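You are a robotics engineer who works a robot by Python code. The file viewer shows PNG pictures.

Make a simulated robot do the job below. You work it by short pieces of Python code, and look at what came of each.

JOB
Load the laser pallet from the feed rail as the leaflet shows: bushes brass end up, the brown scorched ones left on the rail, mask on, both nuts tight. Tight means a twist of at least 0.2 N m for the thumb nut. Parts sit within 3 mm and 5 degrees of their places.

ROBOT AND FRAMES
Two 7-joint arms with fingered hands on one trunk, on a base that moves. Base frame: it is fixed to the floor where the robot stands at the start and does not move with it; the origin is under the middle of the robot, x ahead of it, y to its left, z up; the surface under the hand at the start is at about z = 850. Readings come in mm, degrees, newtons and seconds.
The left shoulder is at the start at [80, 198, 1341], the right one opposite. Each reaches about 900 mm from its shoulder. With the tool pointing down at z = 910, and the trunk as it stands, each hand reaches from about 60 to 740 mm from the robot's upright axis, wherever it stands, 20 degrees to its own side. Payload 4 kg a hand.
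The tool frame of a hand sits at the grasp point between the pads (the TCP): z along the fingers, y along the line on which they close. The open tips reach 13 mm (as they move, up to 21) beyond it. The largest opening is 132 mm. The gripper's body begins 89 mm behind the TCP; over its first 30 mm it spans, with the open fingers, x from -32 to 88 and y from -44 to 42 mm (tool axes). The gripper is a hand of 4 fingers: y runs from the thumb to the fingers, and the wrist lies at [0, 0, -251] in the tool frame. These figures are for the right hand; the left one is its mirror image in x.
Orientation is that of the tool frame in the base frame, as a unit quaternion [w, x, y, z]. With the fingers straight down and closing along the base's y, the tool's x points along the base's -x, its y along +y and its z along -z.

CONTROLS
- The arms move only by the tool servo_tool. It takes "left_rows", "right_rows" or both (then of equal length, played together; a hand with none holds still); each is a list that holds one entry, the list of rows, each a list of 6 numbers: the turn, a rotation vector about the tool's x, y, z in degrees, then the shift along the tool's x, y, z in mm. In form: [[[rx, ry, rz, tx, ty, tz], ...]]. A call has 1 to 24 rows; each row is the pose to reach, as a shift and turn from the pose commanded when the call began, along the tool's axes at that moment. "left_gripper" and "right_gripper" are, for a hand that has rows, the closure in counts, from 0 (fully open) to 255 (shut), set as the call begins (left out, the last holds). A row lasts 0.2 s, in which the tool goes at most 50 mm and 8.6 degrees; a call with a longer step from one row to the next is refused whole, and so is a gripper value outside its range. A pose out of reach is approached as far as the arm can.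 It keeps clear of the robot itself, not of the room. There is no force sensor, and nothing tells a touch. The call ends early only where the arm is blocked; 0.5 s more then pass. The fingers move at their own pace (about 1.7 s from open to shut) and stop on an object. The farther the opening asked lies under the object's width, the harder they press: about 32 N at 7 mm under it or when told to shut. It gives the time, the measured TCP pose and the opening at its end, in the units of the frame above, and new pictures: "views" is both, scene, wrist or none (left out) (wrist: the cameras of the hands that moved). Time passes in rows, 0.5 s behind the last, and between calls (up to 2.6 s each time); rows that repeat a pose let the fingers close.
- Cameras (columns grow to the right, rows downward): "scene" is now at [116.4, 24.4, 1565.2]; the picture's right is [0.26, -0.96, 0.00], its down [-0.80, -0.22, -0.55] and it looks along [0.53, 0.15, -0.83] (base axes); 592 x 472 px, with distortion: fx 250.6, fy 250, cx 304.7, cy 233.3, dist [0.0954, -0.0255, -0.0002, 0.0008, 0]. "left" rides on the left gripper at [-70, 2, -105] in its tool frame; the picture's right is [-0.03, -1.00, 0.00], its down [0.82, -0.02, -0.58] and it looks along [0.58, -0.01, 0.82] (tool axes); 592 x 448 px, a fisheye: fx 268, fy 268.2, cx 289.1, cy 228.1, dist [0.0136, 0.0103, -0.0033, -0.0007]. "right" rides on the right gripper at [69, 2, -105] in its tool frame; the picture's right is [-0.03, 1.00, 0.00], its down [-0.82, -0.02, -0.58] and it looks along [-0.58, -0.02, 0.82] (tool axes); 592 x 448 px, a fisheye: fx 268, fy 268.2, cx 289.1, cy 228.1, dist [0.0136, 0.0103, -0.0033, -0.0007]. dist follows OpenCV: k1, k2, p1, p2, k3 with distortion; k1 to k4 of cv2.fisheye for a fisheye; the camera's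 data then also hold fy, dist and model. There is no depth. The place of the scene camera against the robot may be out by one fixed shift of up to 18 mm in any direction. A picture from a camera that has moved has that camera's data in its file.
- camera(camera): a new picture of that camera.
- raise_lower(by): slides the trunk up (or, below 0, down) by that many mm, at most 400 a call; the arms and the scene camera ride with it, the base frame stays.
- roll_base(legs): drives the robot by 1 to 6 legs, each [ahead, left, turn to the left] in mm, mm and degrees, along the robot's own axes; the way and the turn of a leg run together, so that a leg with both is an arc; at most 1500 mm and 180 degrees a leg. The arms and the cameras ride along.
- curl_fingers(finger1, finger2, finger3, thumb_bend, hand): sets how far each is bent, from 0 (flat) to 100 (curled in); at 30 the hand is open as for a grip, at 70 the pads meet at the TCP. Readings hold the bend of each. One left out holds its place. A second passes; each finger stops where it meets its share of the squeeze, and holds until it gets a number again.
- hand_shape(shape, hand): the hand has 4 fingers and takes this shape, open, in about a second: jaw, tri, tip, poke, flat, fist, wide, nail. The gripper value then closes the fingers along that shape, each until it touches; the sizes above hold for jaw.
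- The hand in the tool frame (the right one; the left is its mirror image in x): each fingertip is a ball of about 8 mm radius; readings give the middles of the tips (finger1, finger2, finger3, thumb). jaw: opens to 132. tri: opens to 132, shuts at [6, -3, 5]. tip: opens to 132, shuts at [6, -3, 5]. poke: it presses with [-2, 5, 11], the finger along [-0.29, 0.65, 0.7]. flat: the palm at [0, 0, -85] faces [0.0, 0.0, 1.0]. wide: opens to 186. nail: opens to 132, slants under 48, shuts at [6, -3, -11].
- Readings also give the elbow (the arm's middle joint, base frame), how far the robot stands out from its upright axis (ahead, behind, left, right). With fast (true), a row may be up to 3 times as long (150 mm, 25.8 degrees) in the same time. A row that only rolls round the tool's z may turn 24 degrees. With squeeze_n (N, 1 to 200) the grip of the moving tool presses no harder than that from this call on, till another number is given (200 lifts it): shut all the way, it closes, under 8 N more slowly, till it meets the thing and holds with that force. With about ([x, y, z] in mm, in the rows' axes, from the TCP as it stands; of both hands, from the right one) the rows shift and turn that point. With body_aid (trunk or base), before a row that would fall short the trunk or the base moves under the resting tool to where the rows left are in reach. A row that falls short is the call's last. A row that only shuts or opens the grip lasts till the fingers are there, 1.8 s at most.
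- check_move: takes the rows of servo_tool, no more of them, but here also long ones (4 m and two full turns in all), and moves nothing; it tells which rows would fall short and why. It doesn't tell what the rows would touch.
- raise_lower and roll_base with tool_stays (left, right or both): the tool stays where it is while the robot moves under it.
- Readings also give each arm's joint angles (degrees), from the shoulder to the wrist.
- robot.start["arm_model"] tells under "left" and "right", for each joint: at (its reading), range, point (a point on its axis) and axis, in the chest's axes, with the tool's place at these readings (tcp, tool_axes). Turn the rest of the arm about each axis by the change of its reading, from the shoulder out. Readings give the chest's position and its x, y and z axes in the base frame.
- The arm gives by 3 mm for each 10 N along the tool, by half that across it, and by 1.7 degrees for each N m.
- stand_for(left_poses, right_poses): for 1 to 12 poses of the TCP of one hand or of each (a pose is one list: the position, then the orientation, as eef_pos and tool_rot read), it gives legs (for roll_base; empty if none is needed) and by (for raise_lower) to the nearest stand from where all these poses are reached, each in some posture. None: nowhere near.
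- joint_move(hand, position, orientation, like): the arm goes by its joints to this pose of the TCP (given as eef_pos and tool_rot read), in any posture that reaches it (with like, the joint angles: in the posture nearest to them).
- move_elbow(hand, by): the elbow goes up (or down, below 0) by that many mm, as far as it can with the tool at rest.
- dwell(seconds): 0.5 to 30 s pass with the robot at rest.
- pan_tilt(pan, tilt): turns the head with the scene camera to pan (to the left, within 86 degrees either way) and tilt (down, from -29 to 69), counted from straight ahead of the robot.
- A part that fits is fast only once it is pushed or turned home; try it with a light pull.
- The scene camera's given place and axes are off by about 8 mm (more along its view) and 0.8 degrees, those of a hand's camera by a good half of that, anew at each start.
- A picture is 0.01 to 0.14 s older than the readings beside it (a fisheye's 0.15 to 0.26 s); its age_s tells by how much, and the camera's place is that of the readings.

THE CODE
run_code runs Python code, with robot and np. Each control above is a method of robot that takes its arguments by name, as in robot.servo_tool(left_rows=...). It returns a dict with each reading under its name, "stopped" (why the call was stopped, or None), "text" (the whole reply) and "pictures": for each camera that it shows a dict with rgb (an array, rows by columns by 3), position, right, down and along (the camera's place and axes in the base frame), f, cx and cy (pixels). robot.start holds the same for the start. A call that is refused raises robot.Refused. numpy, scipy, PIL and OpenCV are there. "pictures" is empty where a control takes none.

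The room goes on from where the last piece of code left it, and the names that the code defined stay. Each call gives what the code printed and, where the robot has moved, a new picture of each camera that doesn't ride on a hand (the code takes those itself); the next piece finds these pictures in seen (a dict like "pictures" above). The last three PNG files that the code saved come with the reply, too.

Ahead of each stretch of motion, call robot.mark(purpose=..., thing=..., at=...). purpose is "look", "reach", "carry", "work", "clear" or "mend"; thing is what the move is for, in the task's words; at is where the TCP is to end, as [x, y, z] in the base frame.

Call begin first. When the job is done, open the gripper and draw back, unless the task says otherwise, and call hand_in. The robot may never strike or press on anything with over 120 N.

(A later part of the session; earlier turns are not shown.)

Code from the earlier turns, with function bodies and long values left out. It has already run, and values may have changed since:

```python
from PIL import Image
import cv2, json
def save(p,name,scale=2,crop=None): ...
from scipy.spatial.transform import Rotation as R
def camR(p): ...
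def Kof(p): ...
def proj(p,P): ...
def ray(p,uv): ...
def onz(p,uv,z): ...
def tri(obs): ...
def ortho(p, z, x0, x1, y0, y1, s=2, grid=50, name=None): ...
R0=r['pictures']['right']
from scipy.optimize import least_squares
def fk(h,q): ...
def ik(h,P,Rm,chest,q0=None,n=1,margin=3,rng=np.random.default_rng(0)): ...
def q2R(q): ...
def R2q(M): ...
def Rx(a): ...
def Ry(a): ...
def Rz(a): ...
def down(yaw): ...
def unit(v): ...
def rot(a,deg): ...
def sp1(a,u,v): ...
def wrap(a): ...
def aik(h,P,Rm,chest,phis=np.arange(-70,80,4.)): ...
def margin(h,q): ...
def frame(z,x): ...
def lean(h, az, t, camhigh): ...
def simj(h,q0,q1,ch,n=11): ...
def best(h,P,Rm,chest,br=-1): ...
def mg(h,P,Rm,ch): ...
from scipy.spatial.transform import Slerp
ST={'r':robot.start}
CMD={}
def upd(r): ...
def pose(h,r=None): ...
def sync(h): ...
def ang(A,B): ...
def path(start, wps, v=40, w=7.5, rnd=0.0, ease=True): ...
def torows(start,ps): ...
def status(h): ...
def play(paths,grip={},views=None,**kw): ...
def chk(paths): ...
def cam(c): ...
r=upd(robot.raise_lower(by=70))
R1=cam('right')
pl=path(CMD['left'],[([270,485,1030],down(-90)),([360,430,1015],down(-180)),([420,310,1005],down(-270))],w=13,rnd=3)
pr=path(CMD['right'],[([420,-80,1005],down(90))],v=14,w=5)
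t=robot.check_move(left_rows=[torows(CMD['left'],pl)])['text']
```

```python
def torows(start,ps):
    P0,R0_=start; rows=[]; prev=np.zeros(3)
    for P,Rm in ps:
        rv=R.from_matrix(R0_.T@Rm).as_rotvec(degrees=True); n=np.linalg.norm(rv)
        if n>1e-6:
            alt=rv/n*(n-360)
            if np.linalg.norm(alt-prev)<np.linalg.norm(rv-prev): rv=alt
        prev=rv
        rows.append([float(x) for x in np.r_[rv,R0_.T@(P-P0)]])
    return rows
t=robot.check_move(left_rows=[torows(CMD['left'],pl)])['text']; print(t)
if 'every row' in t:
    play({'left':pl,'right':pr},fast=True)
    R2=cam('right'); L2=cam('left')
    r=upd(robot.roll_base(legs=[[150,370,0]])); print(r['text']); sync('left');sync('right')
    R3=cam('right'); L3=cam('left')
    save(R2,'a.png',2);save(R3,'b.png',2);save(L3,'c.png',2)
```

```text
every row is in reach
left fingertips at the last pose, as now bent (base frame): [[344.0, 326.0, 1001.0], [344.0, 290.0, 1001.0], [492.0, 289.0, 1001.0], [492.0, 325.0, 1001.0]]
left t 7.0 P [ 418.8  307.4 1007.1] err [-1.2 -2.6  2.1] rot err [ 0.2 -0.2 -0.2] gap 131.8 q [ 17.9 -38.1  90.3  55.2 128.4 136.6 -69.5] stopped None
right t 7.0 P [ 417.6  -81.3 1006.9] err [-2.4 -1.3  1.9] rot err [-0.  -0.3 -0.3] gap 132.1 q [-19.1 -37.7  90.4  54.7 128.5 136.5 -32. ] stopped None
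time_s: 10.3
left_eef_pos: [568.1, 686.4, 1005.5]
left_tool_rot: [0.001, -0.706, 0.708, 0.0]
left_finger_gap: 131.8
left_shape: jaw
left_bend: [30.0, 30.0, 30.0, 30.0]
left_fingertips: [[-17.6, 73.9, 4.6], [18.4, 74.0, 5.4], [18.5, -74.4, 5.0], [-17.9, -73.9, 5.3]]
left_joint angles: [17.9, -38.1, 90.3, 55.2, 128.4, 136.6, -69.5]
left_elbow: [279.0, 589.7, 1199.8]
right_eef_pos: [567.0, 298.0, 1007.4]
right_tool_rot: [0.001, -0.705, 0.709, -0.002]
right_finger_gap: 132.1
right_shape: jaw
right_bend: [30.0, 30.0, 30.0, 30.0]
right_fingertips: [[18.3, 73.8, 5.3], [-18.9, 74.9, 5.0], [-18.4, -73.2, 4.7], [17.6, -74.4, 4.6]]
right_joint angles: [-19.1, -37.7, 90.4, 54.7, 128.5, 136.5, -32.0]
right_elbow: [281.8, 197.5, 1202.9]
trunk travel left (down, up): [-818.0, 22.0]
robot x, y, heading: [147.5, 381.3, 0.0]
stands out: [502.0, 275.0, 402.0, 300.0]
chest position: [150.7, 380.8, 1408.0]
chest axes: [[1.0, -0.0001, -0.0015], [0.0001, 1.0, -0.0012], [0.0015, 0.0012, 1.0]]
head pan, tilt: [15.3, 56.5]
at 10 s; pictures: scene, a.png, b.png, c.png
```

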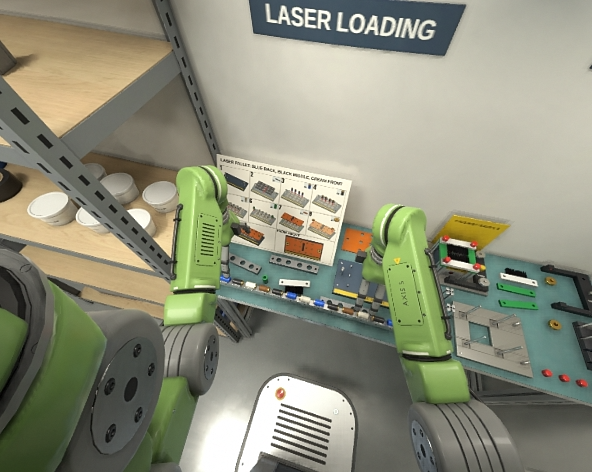

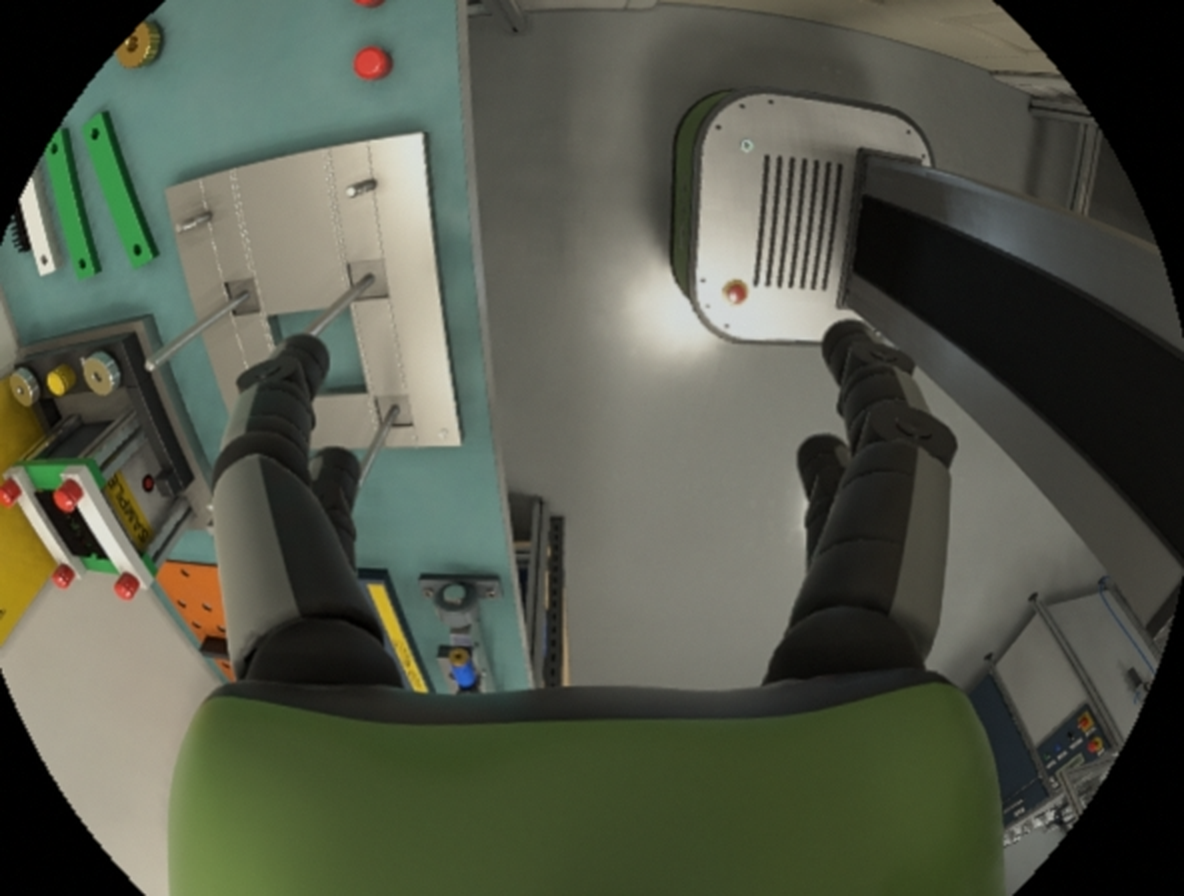

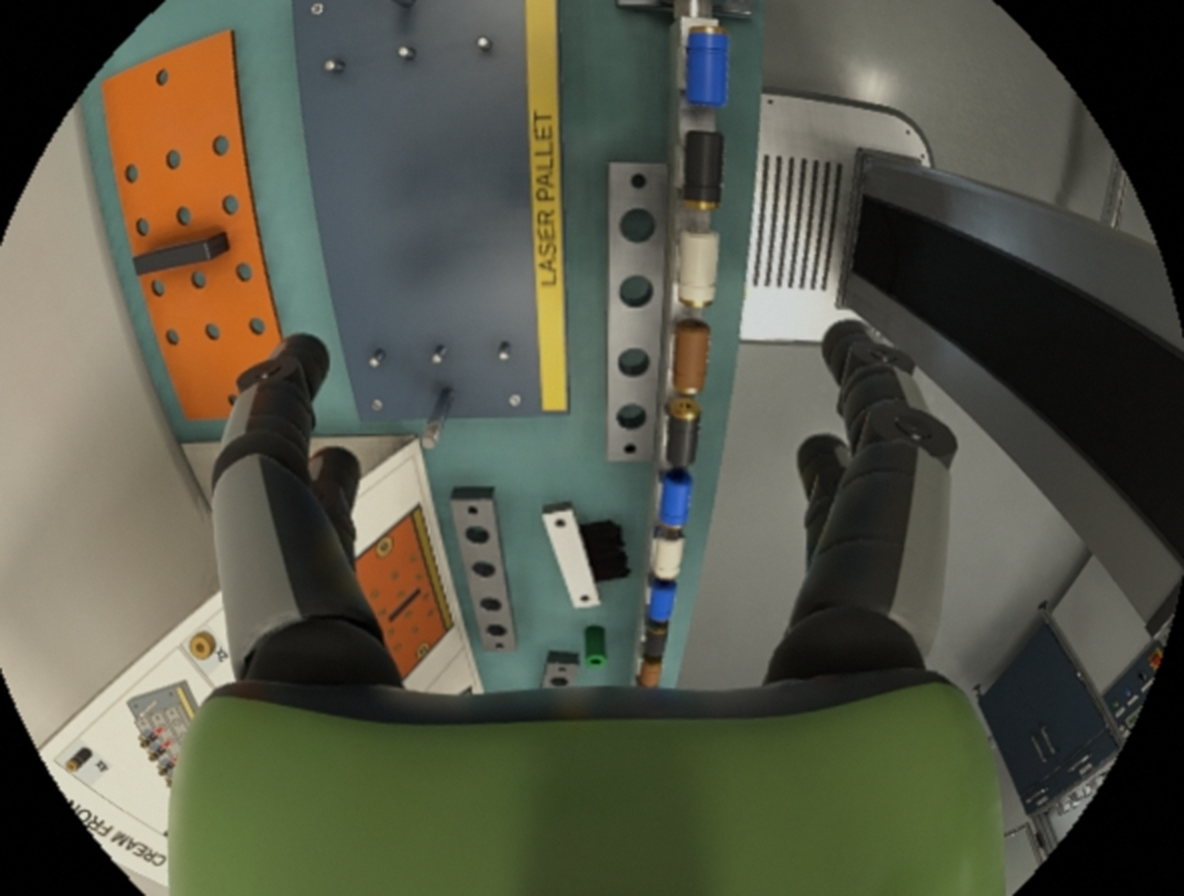

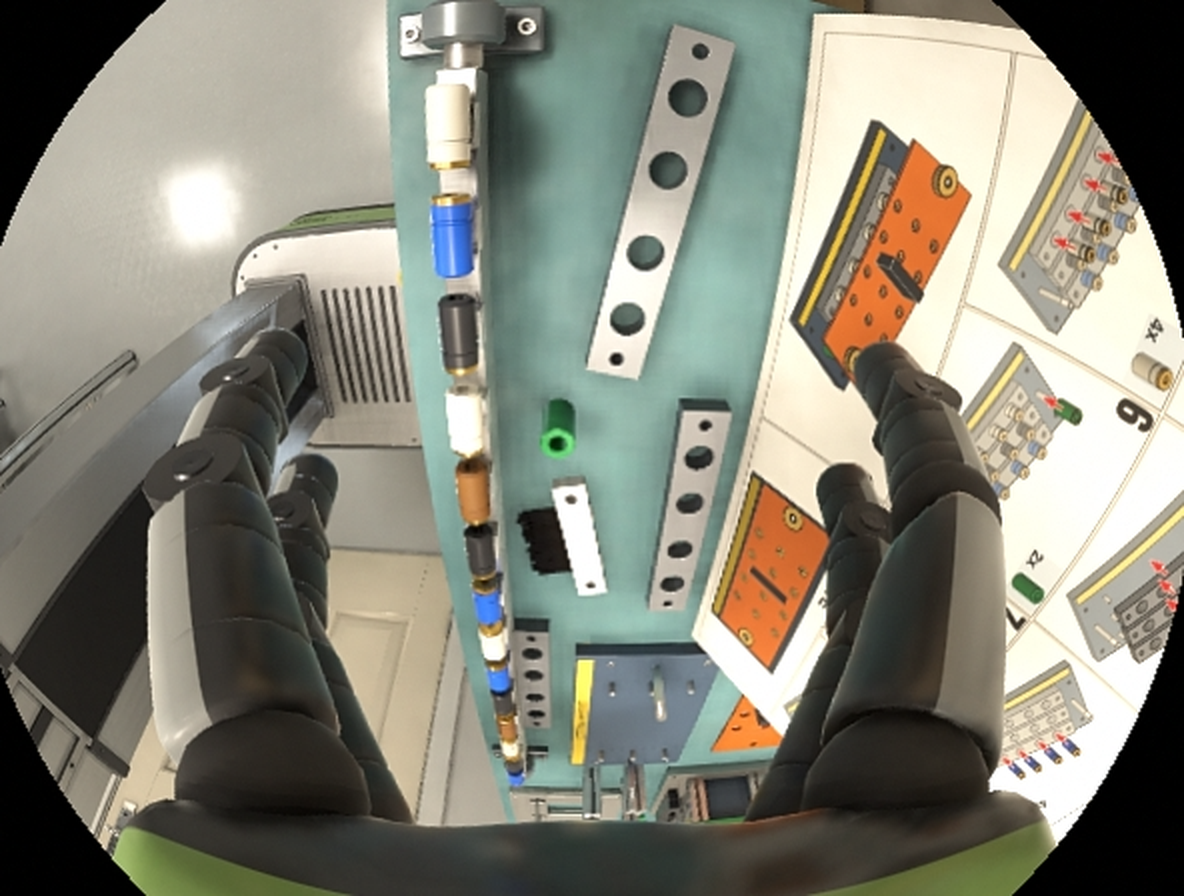

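```python
S3=seen['scene']
def zoom(p,box,sc,name=None,step=10,pts=None,curves=None,gain=1.0,gamma=1.0):
    x0,y0,x1,y1=box; rgb=p['rgb']
    M=np.array([[sc,0,-x0*sc],[0,sc,-y0*sc]],float)
    im=cv2.warpAffine(rgb,M,(int((x1-x0)*sc),int((y1-y0)*sc)),flags=cv2.INTER_CUBIC)
    if gain!=1 or gamma!=1: im=np.clip(255*(im/255.*gain)**gamma,0,255).astype(np.uint8)
    im=np.ascontiguousarray(im)
    if step:
        for x in range(int(np.ceil(x0/step)*step),int(x1),step):
            j=int((x-x0)*sc); cv2.line(im,(j,0),(j,8),(255,0,0),1); cv2.putText(im,str(x),(j-12,20),0,0.4,(255,0,0),1)
        for y in range(int(np.ceil(y0/step)*step),int(y1),step):
            i=int((y-y0)*sc); cv2.line(im,(0,i),(8,i),(255,0,0),1); cv2.putText(im,str(y),(10,i+4),0,0.4,(255,0,0),1)
    if pts is not None:
        for u in pts: cv2.drawMarker(im,(int(round((u[0]-x0)*sc)),int(round((u[1]-y0)*sc))),(255,0,255),cv2.MARKER_CROSS,9,1)
    if curves is not None:
        for c in curves: cv2.polylines(im,[np.round((np.array(c)-[x0,y0])*sc*16).astype(np.int32)],False,(255,0,255),1,cv2.LINE_AA,4)
    if name: Image.fromarray(im).save(name)
    return im
zoom(R3,(140,0,390,240),5,'a.png',20); zoom(L3,(190,0,400,230),5,'b.png',20); zoom(L3,(220,190,390,410),6,'c.png',20)
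h2=lambda u:(np.array(u,float)+.5)/2-.5
for a,b in (((472.5,510),(667,603)),((499,645),(705,425)),((477,535),(672,583)),((495,630),(698,456)),((629.5,448),(531,638)),((596,660),(559,443)),((560,523),(590,585)),((585,598),(570,499))):
    print(tri([(R3,h2(a)),(L3,h2(b))]))
```

```text
(array([639.1, 447.2, 858.4]), [array([-0.,  0.]), array([-0., -0.])])
(array([642.3, 600.1, 855.1]), [array([ 0.2, -0. ]), array([0.2, 0. ])])
(array([639.6, 469.4, 858.1]), [array([-0.,  0.]), array([-0., -0.])])
(array([642. , 578.4, 855.2]), [array([ 0.5, -0.1]), array([0.7, 0.1])])
(array([538.7, 402.1, 858.8]), [array([1.9, 0.1]), array([ 1.4, -0.1])])
(array([560.7, 597.2, 872.2]), [array([0.8, 0. ]), array([1.3, 0. ])])
(array([582.7, 462.8, 854.2]), [array([ 1.1, -0.1]), array([1. , 0.1])])
(array([567.7, 541.8, 852.2]), [array([ 1.3, -0. ]), array([1.5, 0. ])])
at 10 s; pictures: a.png, b.png, c.png
```

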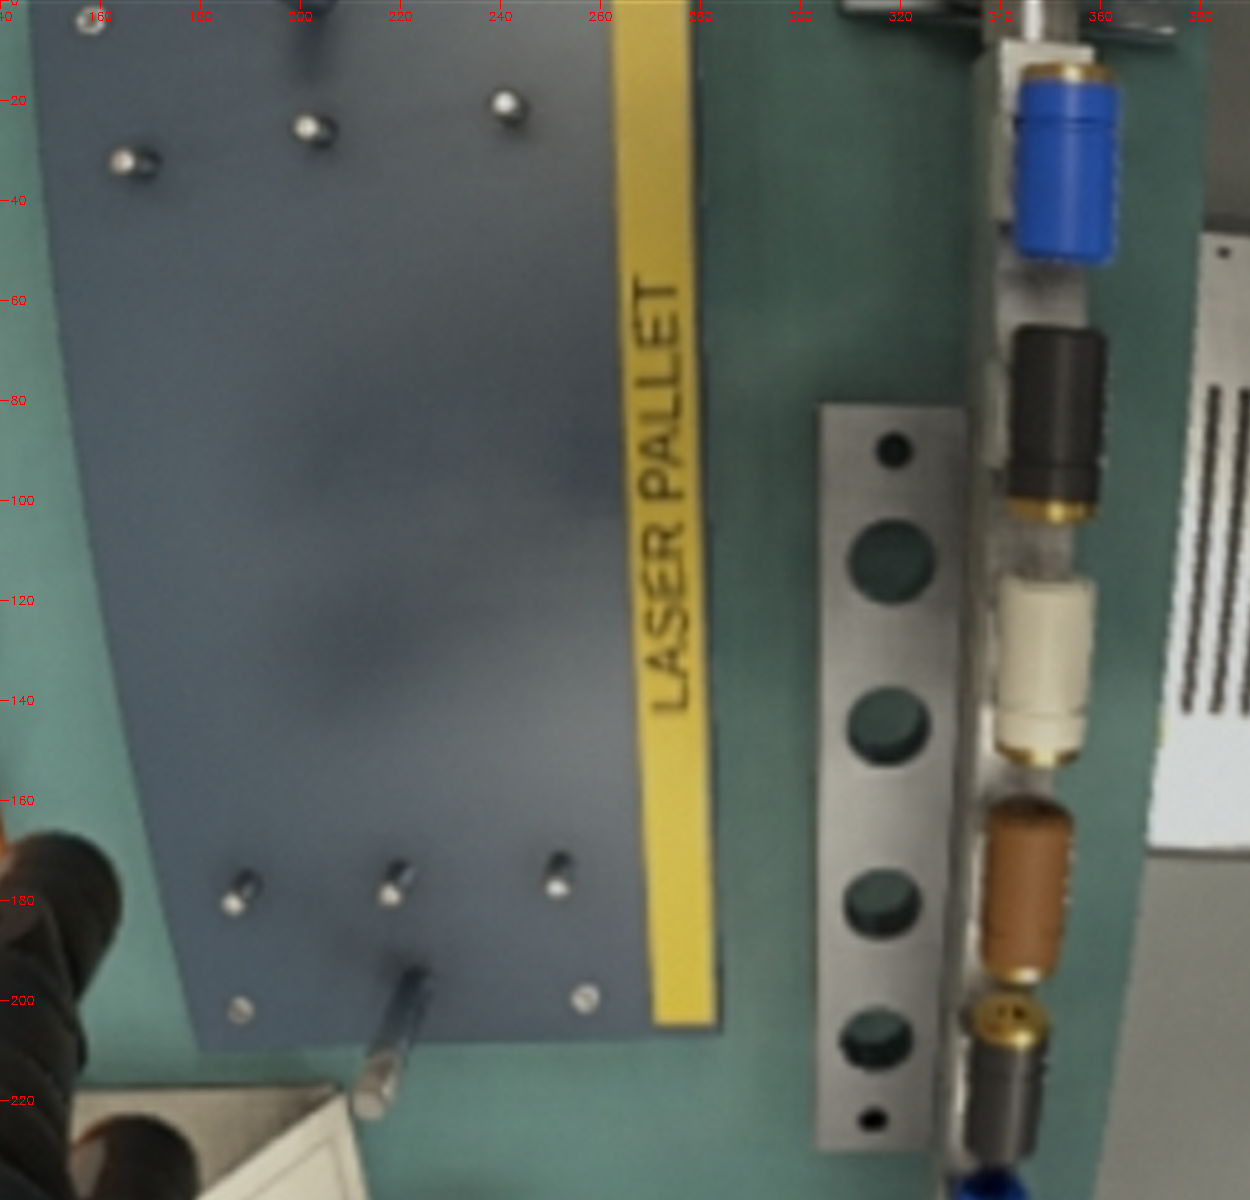

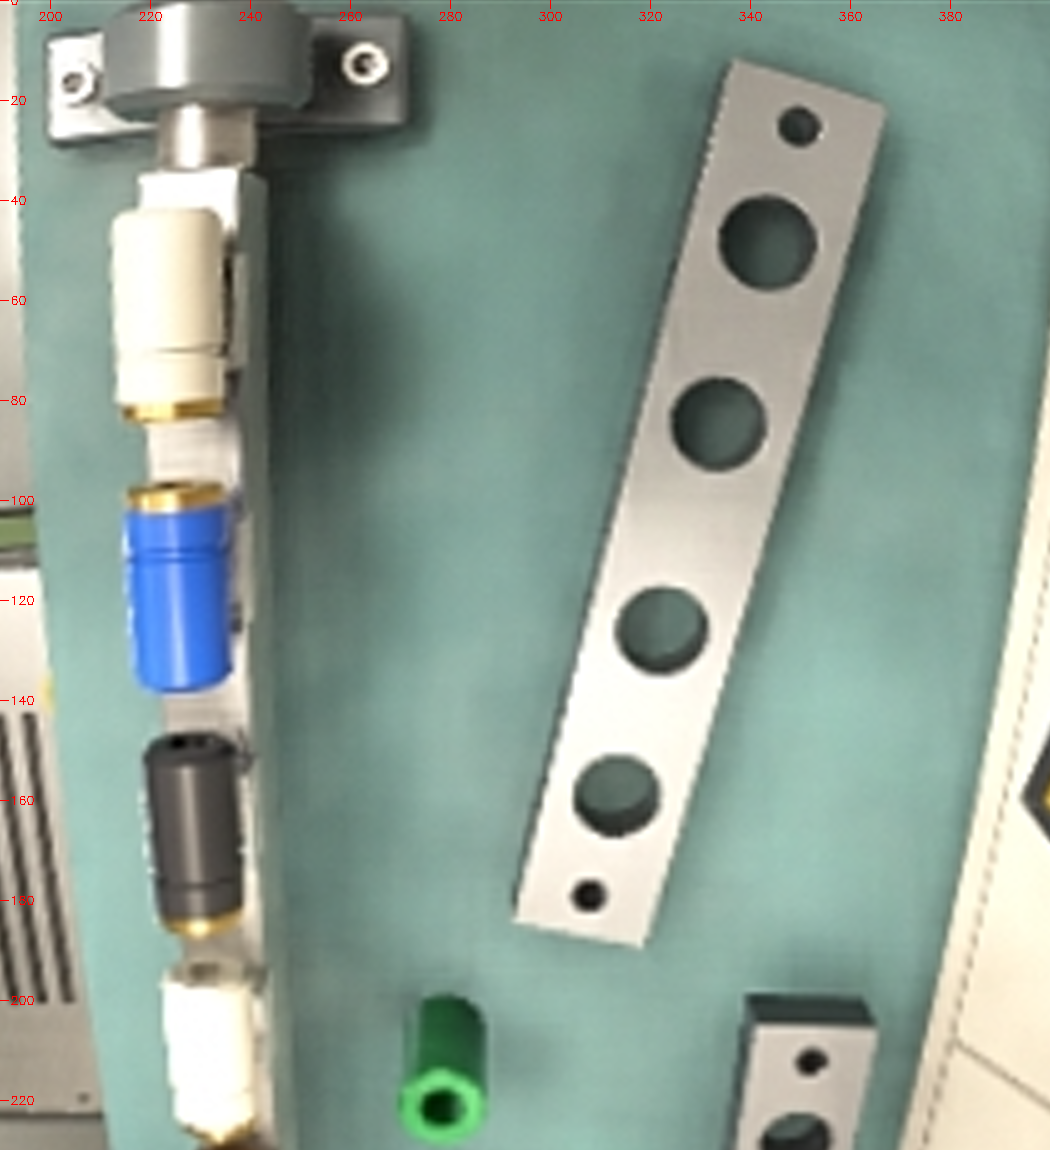

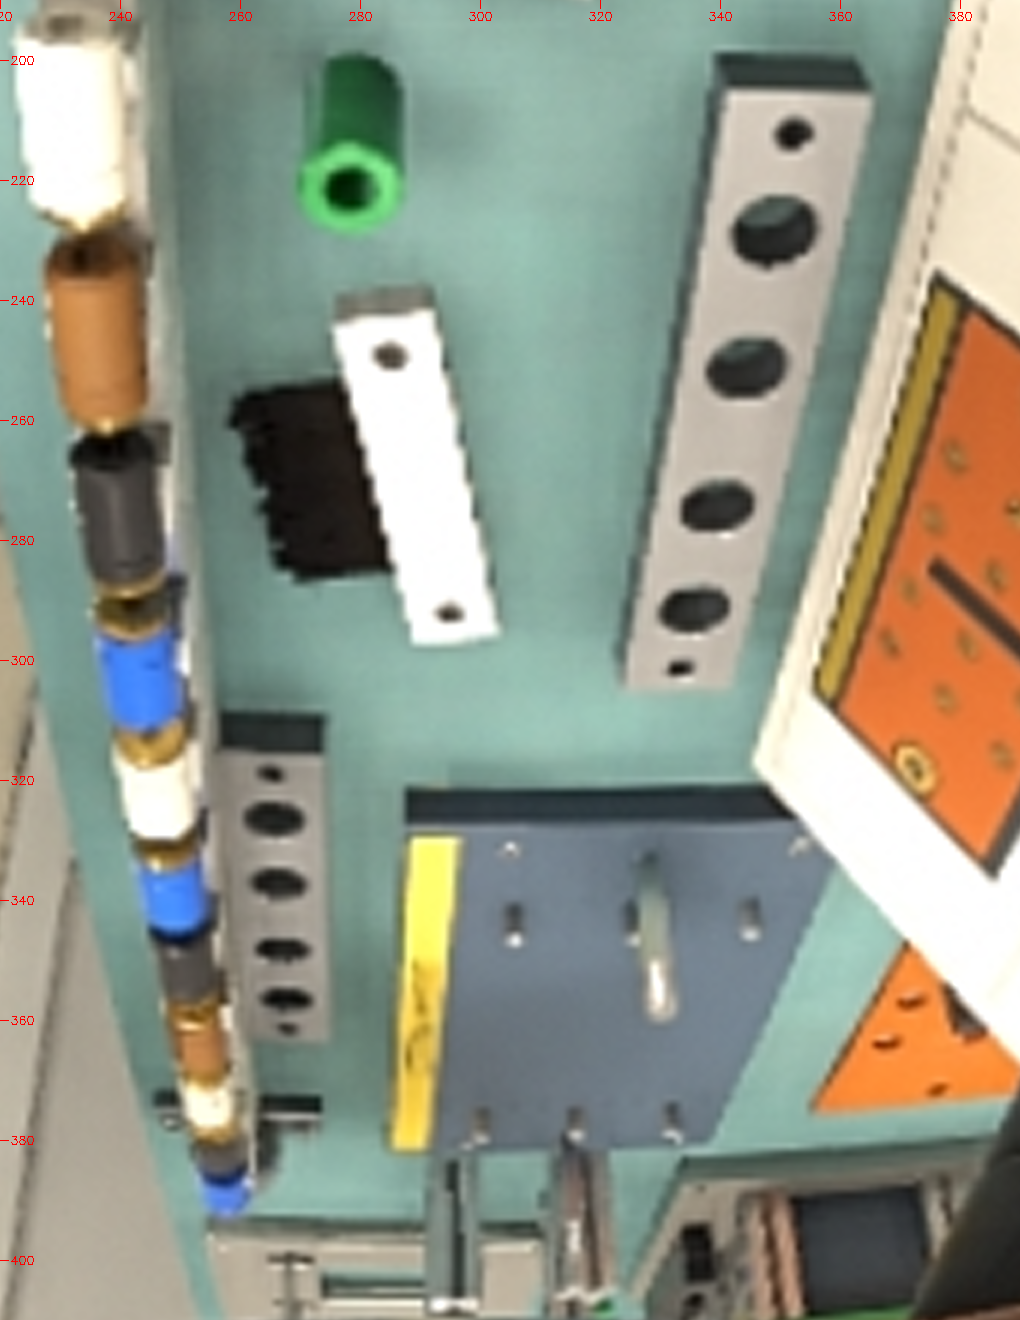

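```python
zoom(R0,(360,40,592,190),6,'a.png',20); zoom(R1,(360,40,592,190),6,'b.png',20); zoom(R3,(50,0,350,350),4,'c.png',20)
```

```text
at 10 s; pictures: a.png, b.png, c.png
```

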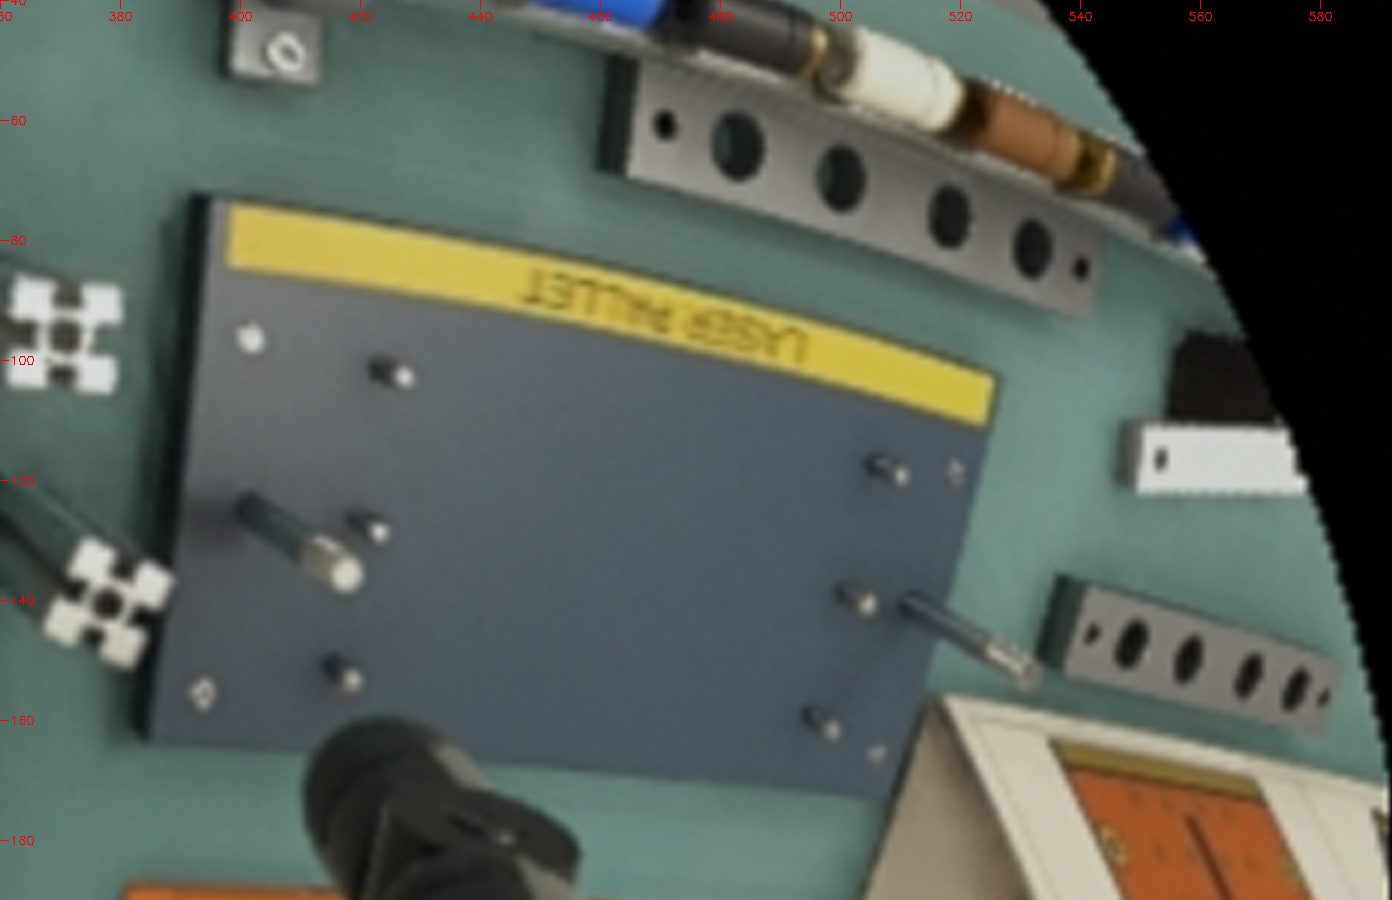

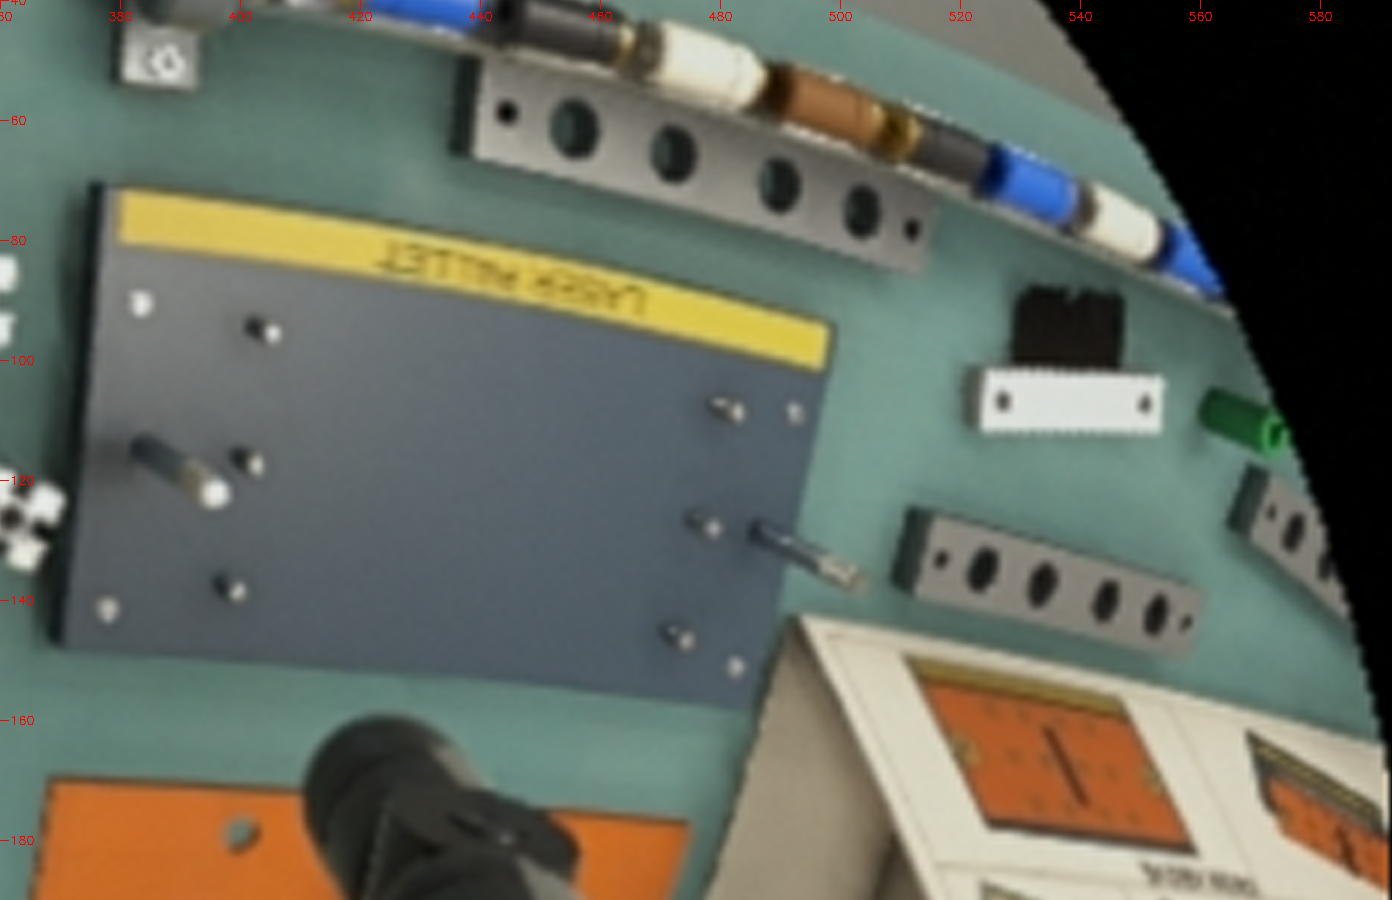

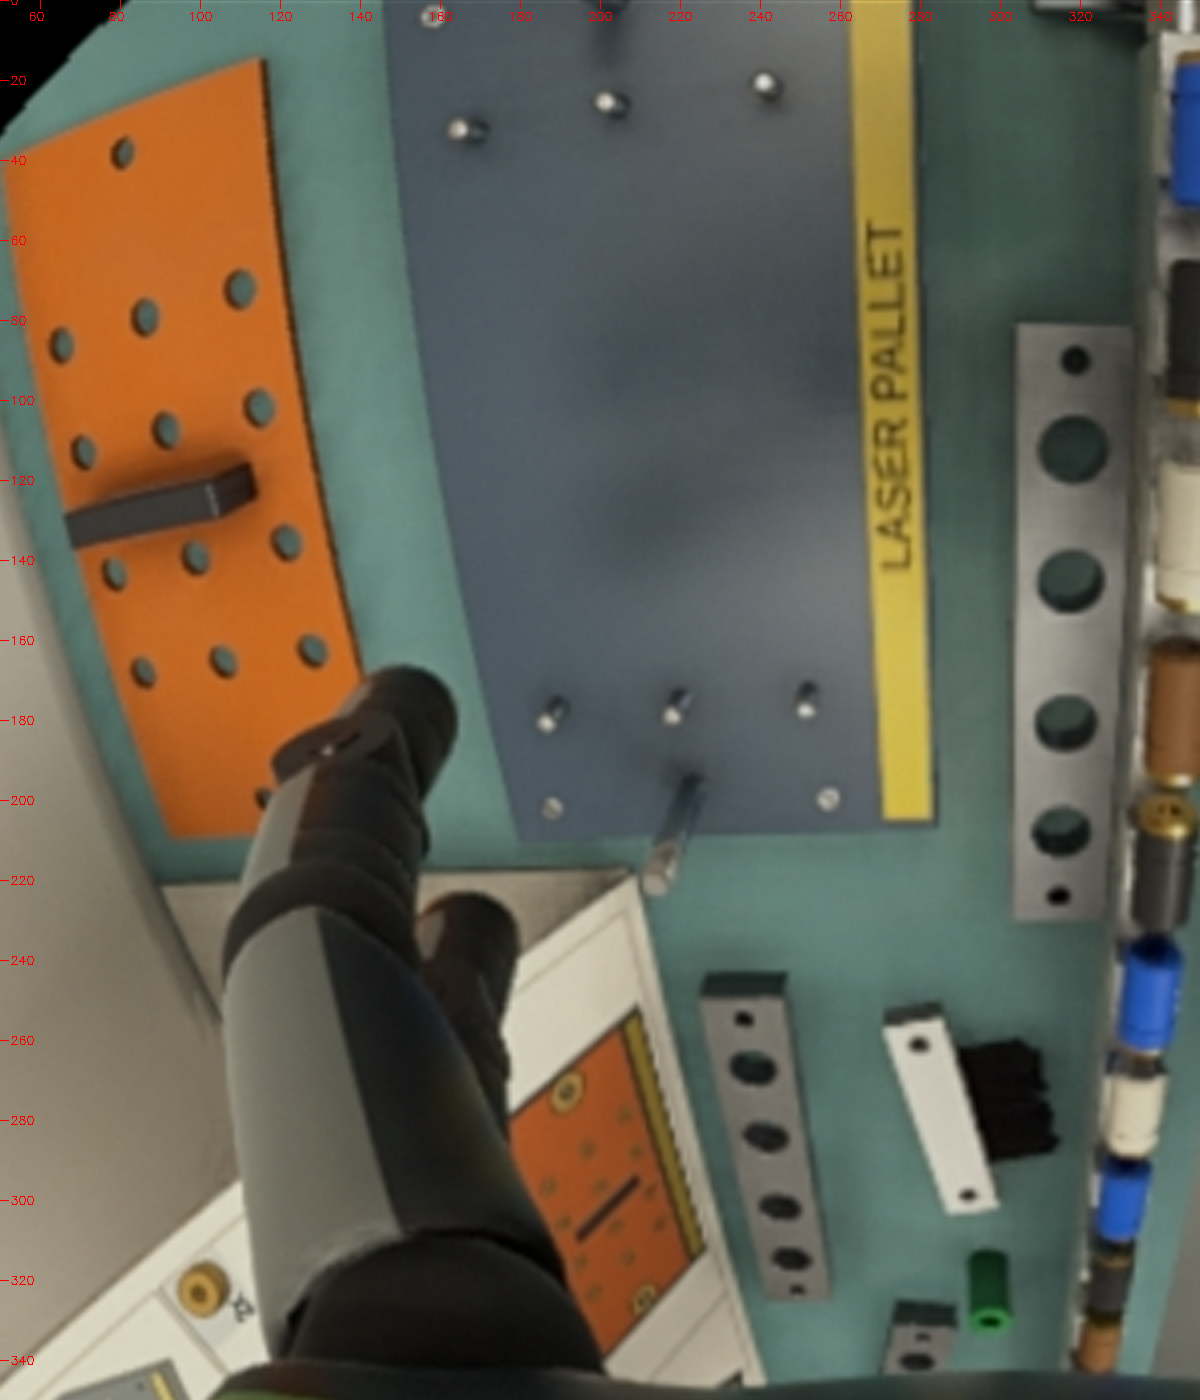

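```python
IM={}; OBS={}
def reg(name,p,c,tp=None):
    IM[name]=dict(p=p,c=c,tp=tp); OBS.setdefault(name,{})
# nominal mount from a picture taken at a known pose
MOUNT={}
for h,p in (('right',R3),('left',L3)):
    P,Rm=pose(h); MOUNT[h]=(Rm.T@(p['position']-P),Rm.T@camR(p)); print(h,MOUNT[h][0])
reg('R0',R0,'right');reg('R1',R1,'right');reg('R3',R3,'right');reg('L3',L3,'left')
def add(name,box,sc,d,w=1):
    for k,u in d.items(): OBS[name][k]=(np.array(box[:2])+np.array(u,float)/sc,w)
def six(pre,l): return {pre+str(i):u for i,u in enumerate(l) if u is not None}
add('R3',(140,0),5,{**six('C',[(894,450),(891,561),(887,726),(882,903),(877,1039),(873,1119)]),'pRF':(505,103),'pRM':(308,127),'pRB':(123,161),'pLF':(557,886),'pLM':(390,893),'pLB':(234,903),'sBR':(90,19),'sFL':(585,998),'sBL':(240,1010),'tL':(371,1102),'yL1':(654,1023),'yL0':(716,1023)})
add('R3',(50,0),4,{**six('A',[(743,1018),(753,1068),(766,1136),(780,1206),(791,1259),(797,1289)]),'br0':(919,1044),'br1':(968,1195),'sp1':(990,1321),'B0':(923,1337),'B1':(917,1361),'mR':(123,152)})
add('L3',(220,190),6,{**six('A',[(680,668),(694,609),(717,506),(746,367),(774,230),(793,133)]),**six('C',[(288,1029),(286,998),(282,949),(278,883),(274,818),(270,774)]),'sp1':(351,188),'br1':(391,356),'br0':(449,612),'sFL':(511,848),'sBL':(800,846),'pLF':(515,939),'pLB':(751,933),'tL':(660,1012),'yL0':(411,837),'yL1':(461,838)})
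add('L3',(190,0),5,six('B',[(589,895),(617,795),(661,630),(718,423),(768,242),(799,126)]))
add('R0',(360,40),6,{**six('C',[(665,124),(738,146),(841,178),(949,216),(1032,248),(1081,267)]),**six('A',[(1092,634),(1132,644),(1188,659),(1248,676),(1296,689),(1323,696)]),'pRF':(403,375),'pRM':(378,531),'pRB':(351,679),'pLF':(900,474),'pLM':(868,602),'pLB':(831,730),'sFR':(251,338),'sBR':(203,693),'sFL':(956,471),'sBL':(877,753),'tR':(345,574),'tL':(1026,673),'br0':(1160,459),'yL0':(997,377),'yL1':(986,427)})
add('R1',(360,40),6,{**six('C',[(507,112),(574,129),(673,155),(779,186),(862,212),(912,229)]),**six('A',[(941,558),(982,569),(1042,584),(1105,601),(1156,614),(1186,622)]),'pRF':(272,333),'pRM':(255,463),'pRB':(237,591),'pLF':(737,411),'pLM':(712,527),'pLB':(686,640),'sFR':(141,302),'sBR':(108,609),'sFL':(795,412),'sBL':(736,666),'tR':(215,492),'tL':(851,578),'br0':(1003,401),'br1':(1145,404),'mR':(241,833),'B0':(1271,512),'B1':(1294,531)})
PAR=dict(Ax=640.,Ay=520.,Aa=0.,Bx=600.,By=700.,Ba=-10.,Cx=540.,Cy=325.,Ca=0.,zs=856.,d1=19.,d2=52.,d3=75.,Px=645.,Py=270.,Pa=0.,zp=852.,zpin=864.,row=35.,ds=100.,zt=905.)
FREE={}
def model(P):
    o={}
    for k in 'ABC':
        a=np.radians(P[k+'a']); u=np.array([-np.sin(a),np.cos(a),0]); c=np.array([P[k+'x'],P[k+'y'],P['zs']])
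        for i,d in enumerate([-P['d3'],-P['d2'],-P['d1'],P['d1'],P['d2'],P['d3']]): o[k+str(i)]=c+u*d
    a=np.radians(P['Pa']); u=np.array([-np.sin(a),np.cos(a),0]); f=np.array([np.cos(a),np.sin(a),0]); c=np.array([P['Px'],P['Py'],0])
    for sn,sg in (('R',-1),('L',1)):
        for rn,rg in (('F',-1),('M',0),('B',1)): o['p'+sn+rn]=c+u*sg*P['d3']+f*rg*P['row']+[0,0,P['zpin']]
        o['t'+sn]=c+u*sg*P['ds']+[0,0,P['zt']]
    for rn,rg in (('F',-1),('M',0),('B',1)):
        for i,d in enumerate([-P['d3'],-P['d2'],-P['d1'],P['d1'],P['d2'],P['d3']]): o['h'+rn+str(i)]=c+u*d+f*rg*P['row']+[0,0,P.get('zh',868.)]
    return o
CAL={'left':np.zeros(6),'right':np.zeros(6)}; NOI={}
def corr(p,c,cal=None,noi=None):
    cal=CAL[c] if cal is None else cal; Rn=camR(p); Rc=Rn@R.from_rotvec(cal[3:],degrees=True).as_matrix(); t=np.array(p['position'])+Rn@cal[:3]
    if noi is not None:
        tcp=np.array(p['position'])-Rn@MOUNT[c][1].T@MOUNT[c][0]; N=R.from_rotvec(noi[3:],degrees=True).as_matrix()
        t=tcp+N@(t-tcp)+noi[:3]; Rc=N@Rc
    q=dict(p); q.update(position=t,right=Rc[:,0],down=Rc[:,1],along=Rc[:,2]); return q
def cp(name): return corr(IM[name]['p'],IM[name]['c'],None,NOI.get(name))
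def toolcam(c,cal=None):
    p0=R3 if c=='right' else L3; q=dict(p0); Rn=MOUNT[c][1]; q.update(position=MOUNT[c][0],right=Rn[:,0],down=Rn[:,1],along=Rn[:,2]); return corr(q,c,cal)
EXTRA=[]
SIG={}
def ba(verbose=True,use=None):
    names=[n for n in IM if OBS[n] and (use is None or n in use)]; mk=model(PAR)
    cnt={}
    for n in names:
        for k in OBS[n]:
            if k not in mk: cnt.setdefault(k,[]).append(n)
    fr=[k for k,v in cnt.items() if len(v)>1]
    for k in fr:
        if k not in FREE: FREE[k]=tri([(cp(n),OBS[n][k][0]) for n in cnt[k]])[0]
    pk=list(PAR); x0=np.r_[[PAR[k] for k in pk],CAL['left'],CAL['right'],np.concatenate([NOI.get(n,np.zeros(6)) for n in names]),np.concatenate([FREE[k] for k in fr])]
    def un(x):
        P=dict(zip(pk,x)); i=len(pk); cal={'left':x[i:i+6],'right':x[i+6:i+12]}; i+=12
        noi={n:x[i+6*j:i+6*j+6] for j,n in enumerate(names)}; i+=6*len(names)
        return P,cal,noi,{k:x[i+3*j:i+3*j+3] for j,k in enumerate(fr)}
    def f(x,det=False):
        P,cal,noi,F=un(x); pts={**model(P),**F}; res=[];D={}
        for n in names:
            ks=[k for k in OBS[n] if k in pts]; q=corr(IM[n]['p'],IM[n]['c'],cal[IM[n]['c']],noi[n])
            if ks:
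                e=proj(q,[pts[k] for k in ks])-np.array([OBS[n][k][0] for k in ks]); D[n]=(ks,e)
                res.append((e*np.array([OBS[n][k][1] for k in ks])[:,None]/0.3).ravel())
            sg=SIG.get(n,(0.8,0.15)); res.append(noi[n][:3]/sg[0]); res.append(noi[n][3:]/sg[1])
        for c in cal: res.append(cal[c][:3]/4); res.append(cal[c][3:]/0.45)
        for g in EXTRA: res.append(np.atleast_1d(g(P,cal,pts)))
        res.append((x[:len(pk)]-x0[:len(pk)])/200)
        return D if det else np.concatenate(res)
    sol=least_squares(f,x0,loss='soft_l1',f_scale=2,x_scale='jac',max_nfev=40)
    P,cal,noi,F=un(sol.x); PAR.update(P);CAL.update(cal);NOI.update(noi);FREE.update(F)
    sd=np.sqrt(np.diag(np.linalg.inv(sol.jac.T@sol.jac))); 
    if verbose:
        print({k:(round(PAR[k],2),round(sd[i],2)) for i,k in enumerate(pk)})
        for j,c in enumerate(('left','right')): print(c,[round(v,2) for v in CAL[c]],[round(v,2) for v in sd[len(pk)+6*j:len(pk)+6*j+6]])
        for n,(ks,e) in f(sol.x,True).items(): print(n,'rms %.2f'%np.sqrt((e**2).mean()),[round(v,2) for v in NOI[n]],[(k,v.round(1).tolist()) for k,v in zip(ks,e) if np.abs(v).max()>0.8])
        print({k:F[k].round(1).tolist() for k in F})
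np.set_printoptions(legacy='1.25')
ba()
def sph(q,c,r,n=40):
    d=unit(np.array(c)-q['position']); L=np.linalg.norm(np.array(c)-q['position']); a=unit(np.cross(d,[0.3,0.2,1])); b=np.cross(d,a); t=np.linspace(0,2*np.pi,n)
    return proj(q,np.array(c)-d*r*r/L+np.sqrt(r*r-r**4/L**2)*(np.outer(np.cos(t),a)+np.outer(np.sin(t),b)))
for h,p,nm in (('right',R3,'a.png'),('left',L3,'b.png')):
    q=toolcam(h); zoom(p,(90,140,520,290),4,nm,20,curves=[sph(q,c,8) for c in ST['r'][h+'_fingertips']],gamma=0.6)
```

```text
right [  70.     2.2 -105.2]
left [ -70.4    2.6 -105.3]
{'Ax': (637.16, 2.21), 'Ay': (522.19, 2.95), 'Aa': (-0.46, 0.28), 'Bx': (600.96, 2.83), 'By': (709.53, 4.13), 'Ba': (-10.86, 0.29), 'Cx': (536.32, 1.25), 'Cy': (326.13, 1.61), 'Ca': (-0.37, 0.28), 'zs': (859.0, 4.14), 'd1': (19.83, 0.18), 'd2': (53.69, 0.39), 'd3': (75.49, 0.52), 'Px': (637.85, 1.47), 'Py': (258.94, 1.46), 'Pa': (-0.43, 0.27), 'zp': (852.0, 200.0), 'zpin': (870.01, 4.15), 'row': (34.8, 0.26), 'ds': (101.73, 0.73), 'zt': (907.54, 4.12)}
left [-0.64, 1.99, 11.69, -0.27, -0.03, -0.07] [2.92, 3.72, 4.76, 0.17, 0.23, 0.27]
right [-1.89, -0.57, -7.73, -0.18, 0.94, 0.29] [1.21, 2.79, 3.46, 0.13, 0.19, 0.23]
R0 rms 0.13 [0.41, 0.25, 0.08, -0.03, -0.07, 0.0] []
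R1 rms 0.64 [-0.66, -0.09, 1.24, 0.05, -0.0, -0.04] [('tL', [0.9, 0.5]), ('mR', [0.2, 4.7])]
R3 rms 0.13 [0.23, 0.06, -1.06, -0.05, 0.06, 0.05] []
L3 rms 0.11 [-0.02, -0.22, -0.17, -0.02, 0.0, 0.01] []
{'sFR': [599.5, 152.1, 859.5], 'sBR': [681.1, 151.4, 859.7], 'sFL': [601.2, 367.0, 859.2], 'sBL': [682.3, 365.8, 859.9], 'br0': [580.5, 462.7, 855.0], 'yL0': [573.0, 373.9, 860.1], 'yL1': [586.7, 373.6, 860.1], 'br1': [565.7, 540.8, 855.4], 'mR': [727.1, 174.4, 919.0], 'sp1': [558.2, 595.9, 877.3]}
at 10 s; pictures: a.png, b.png
```

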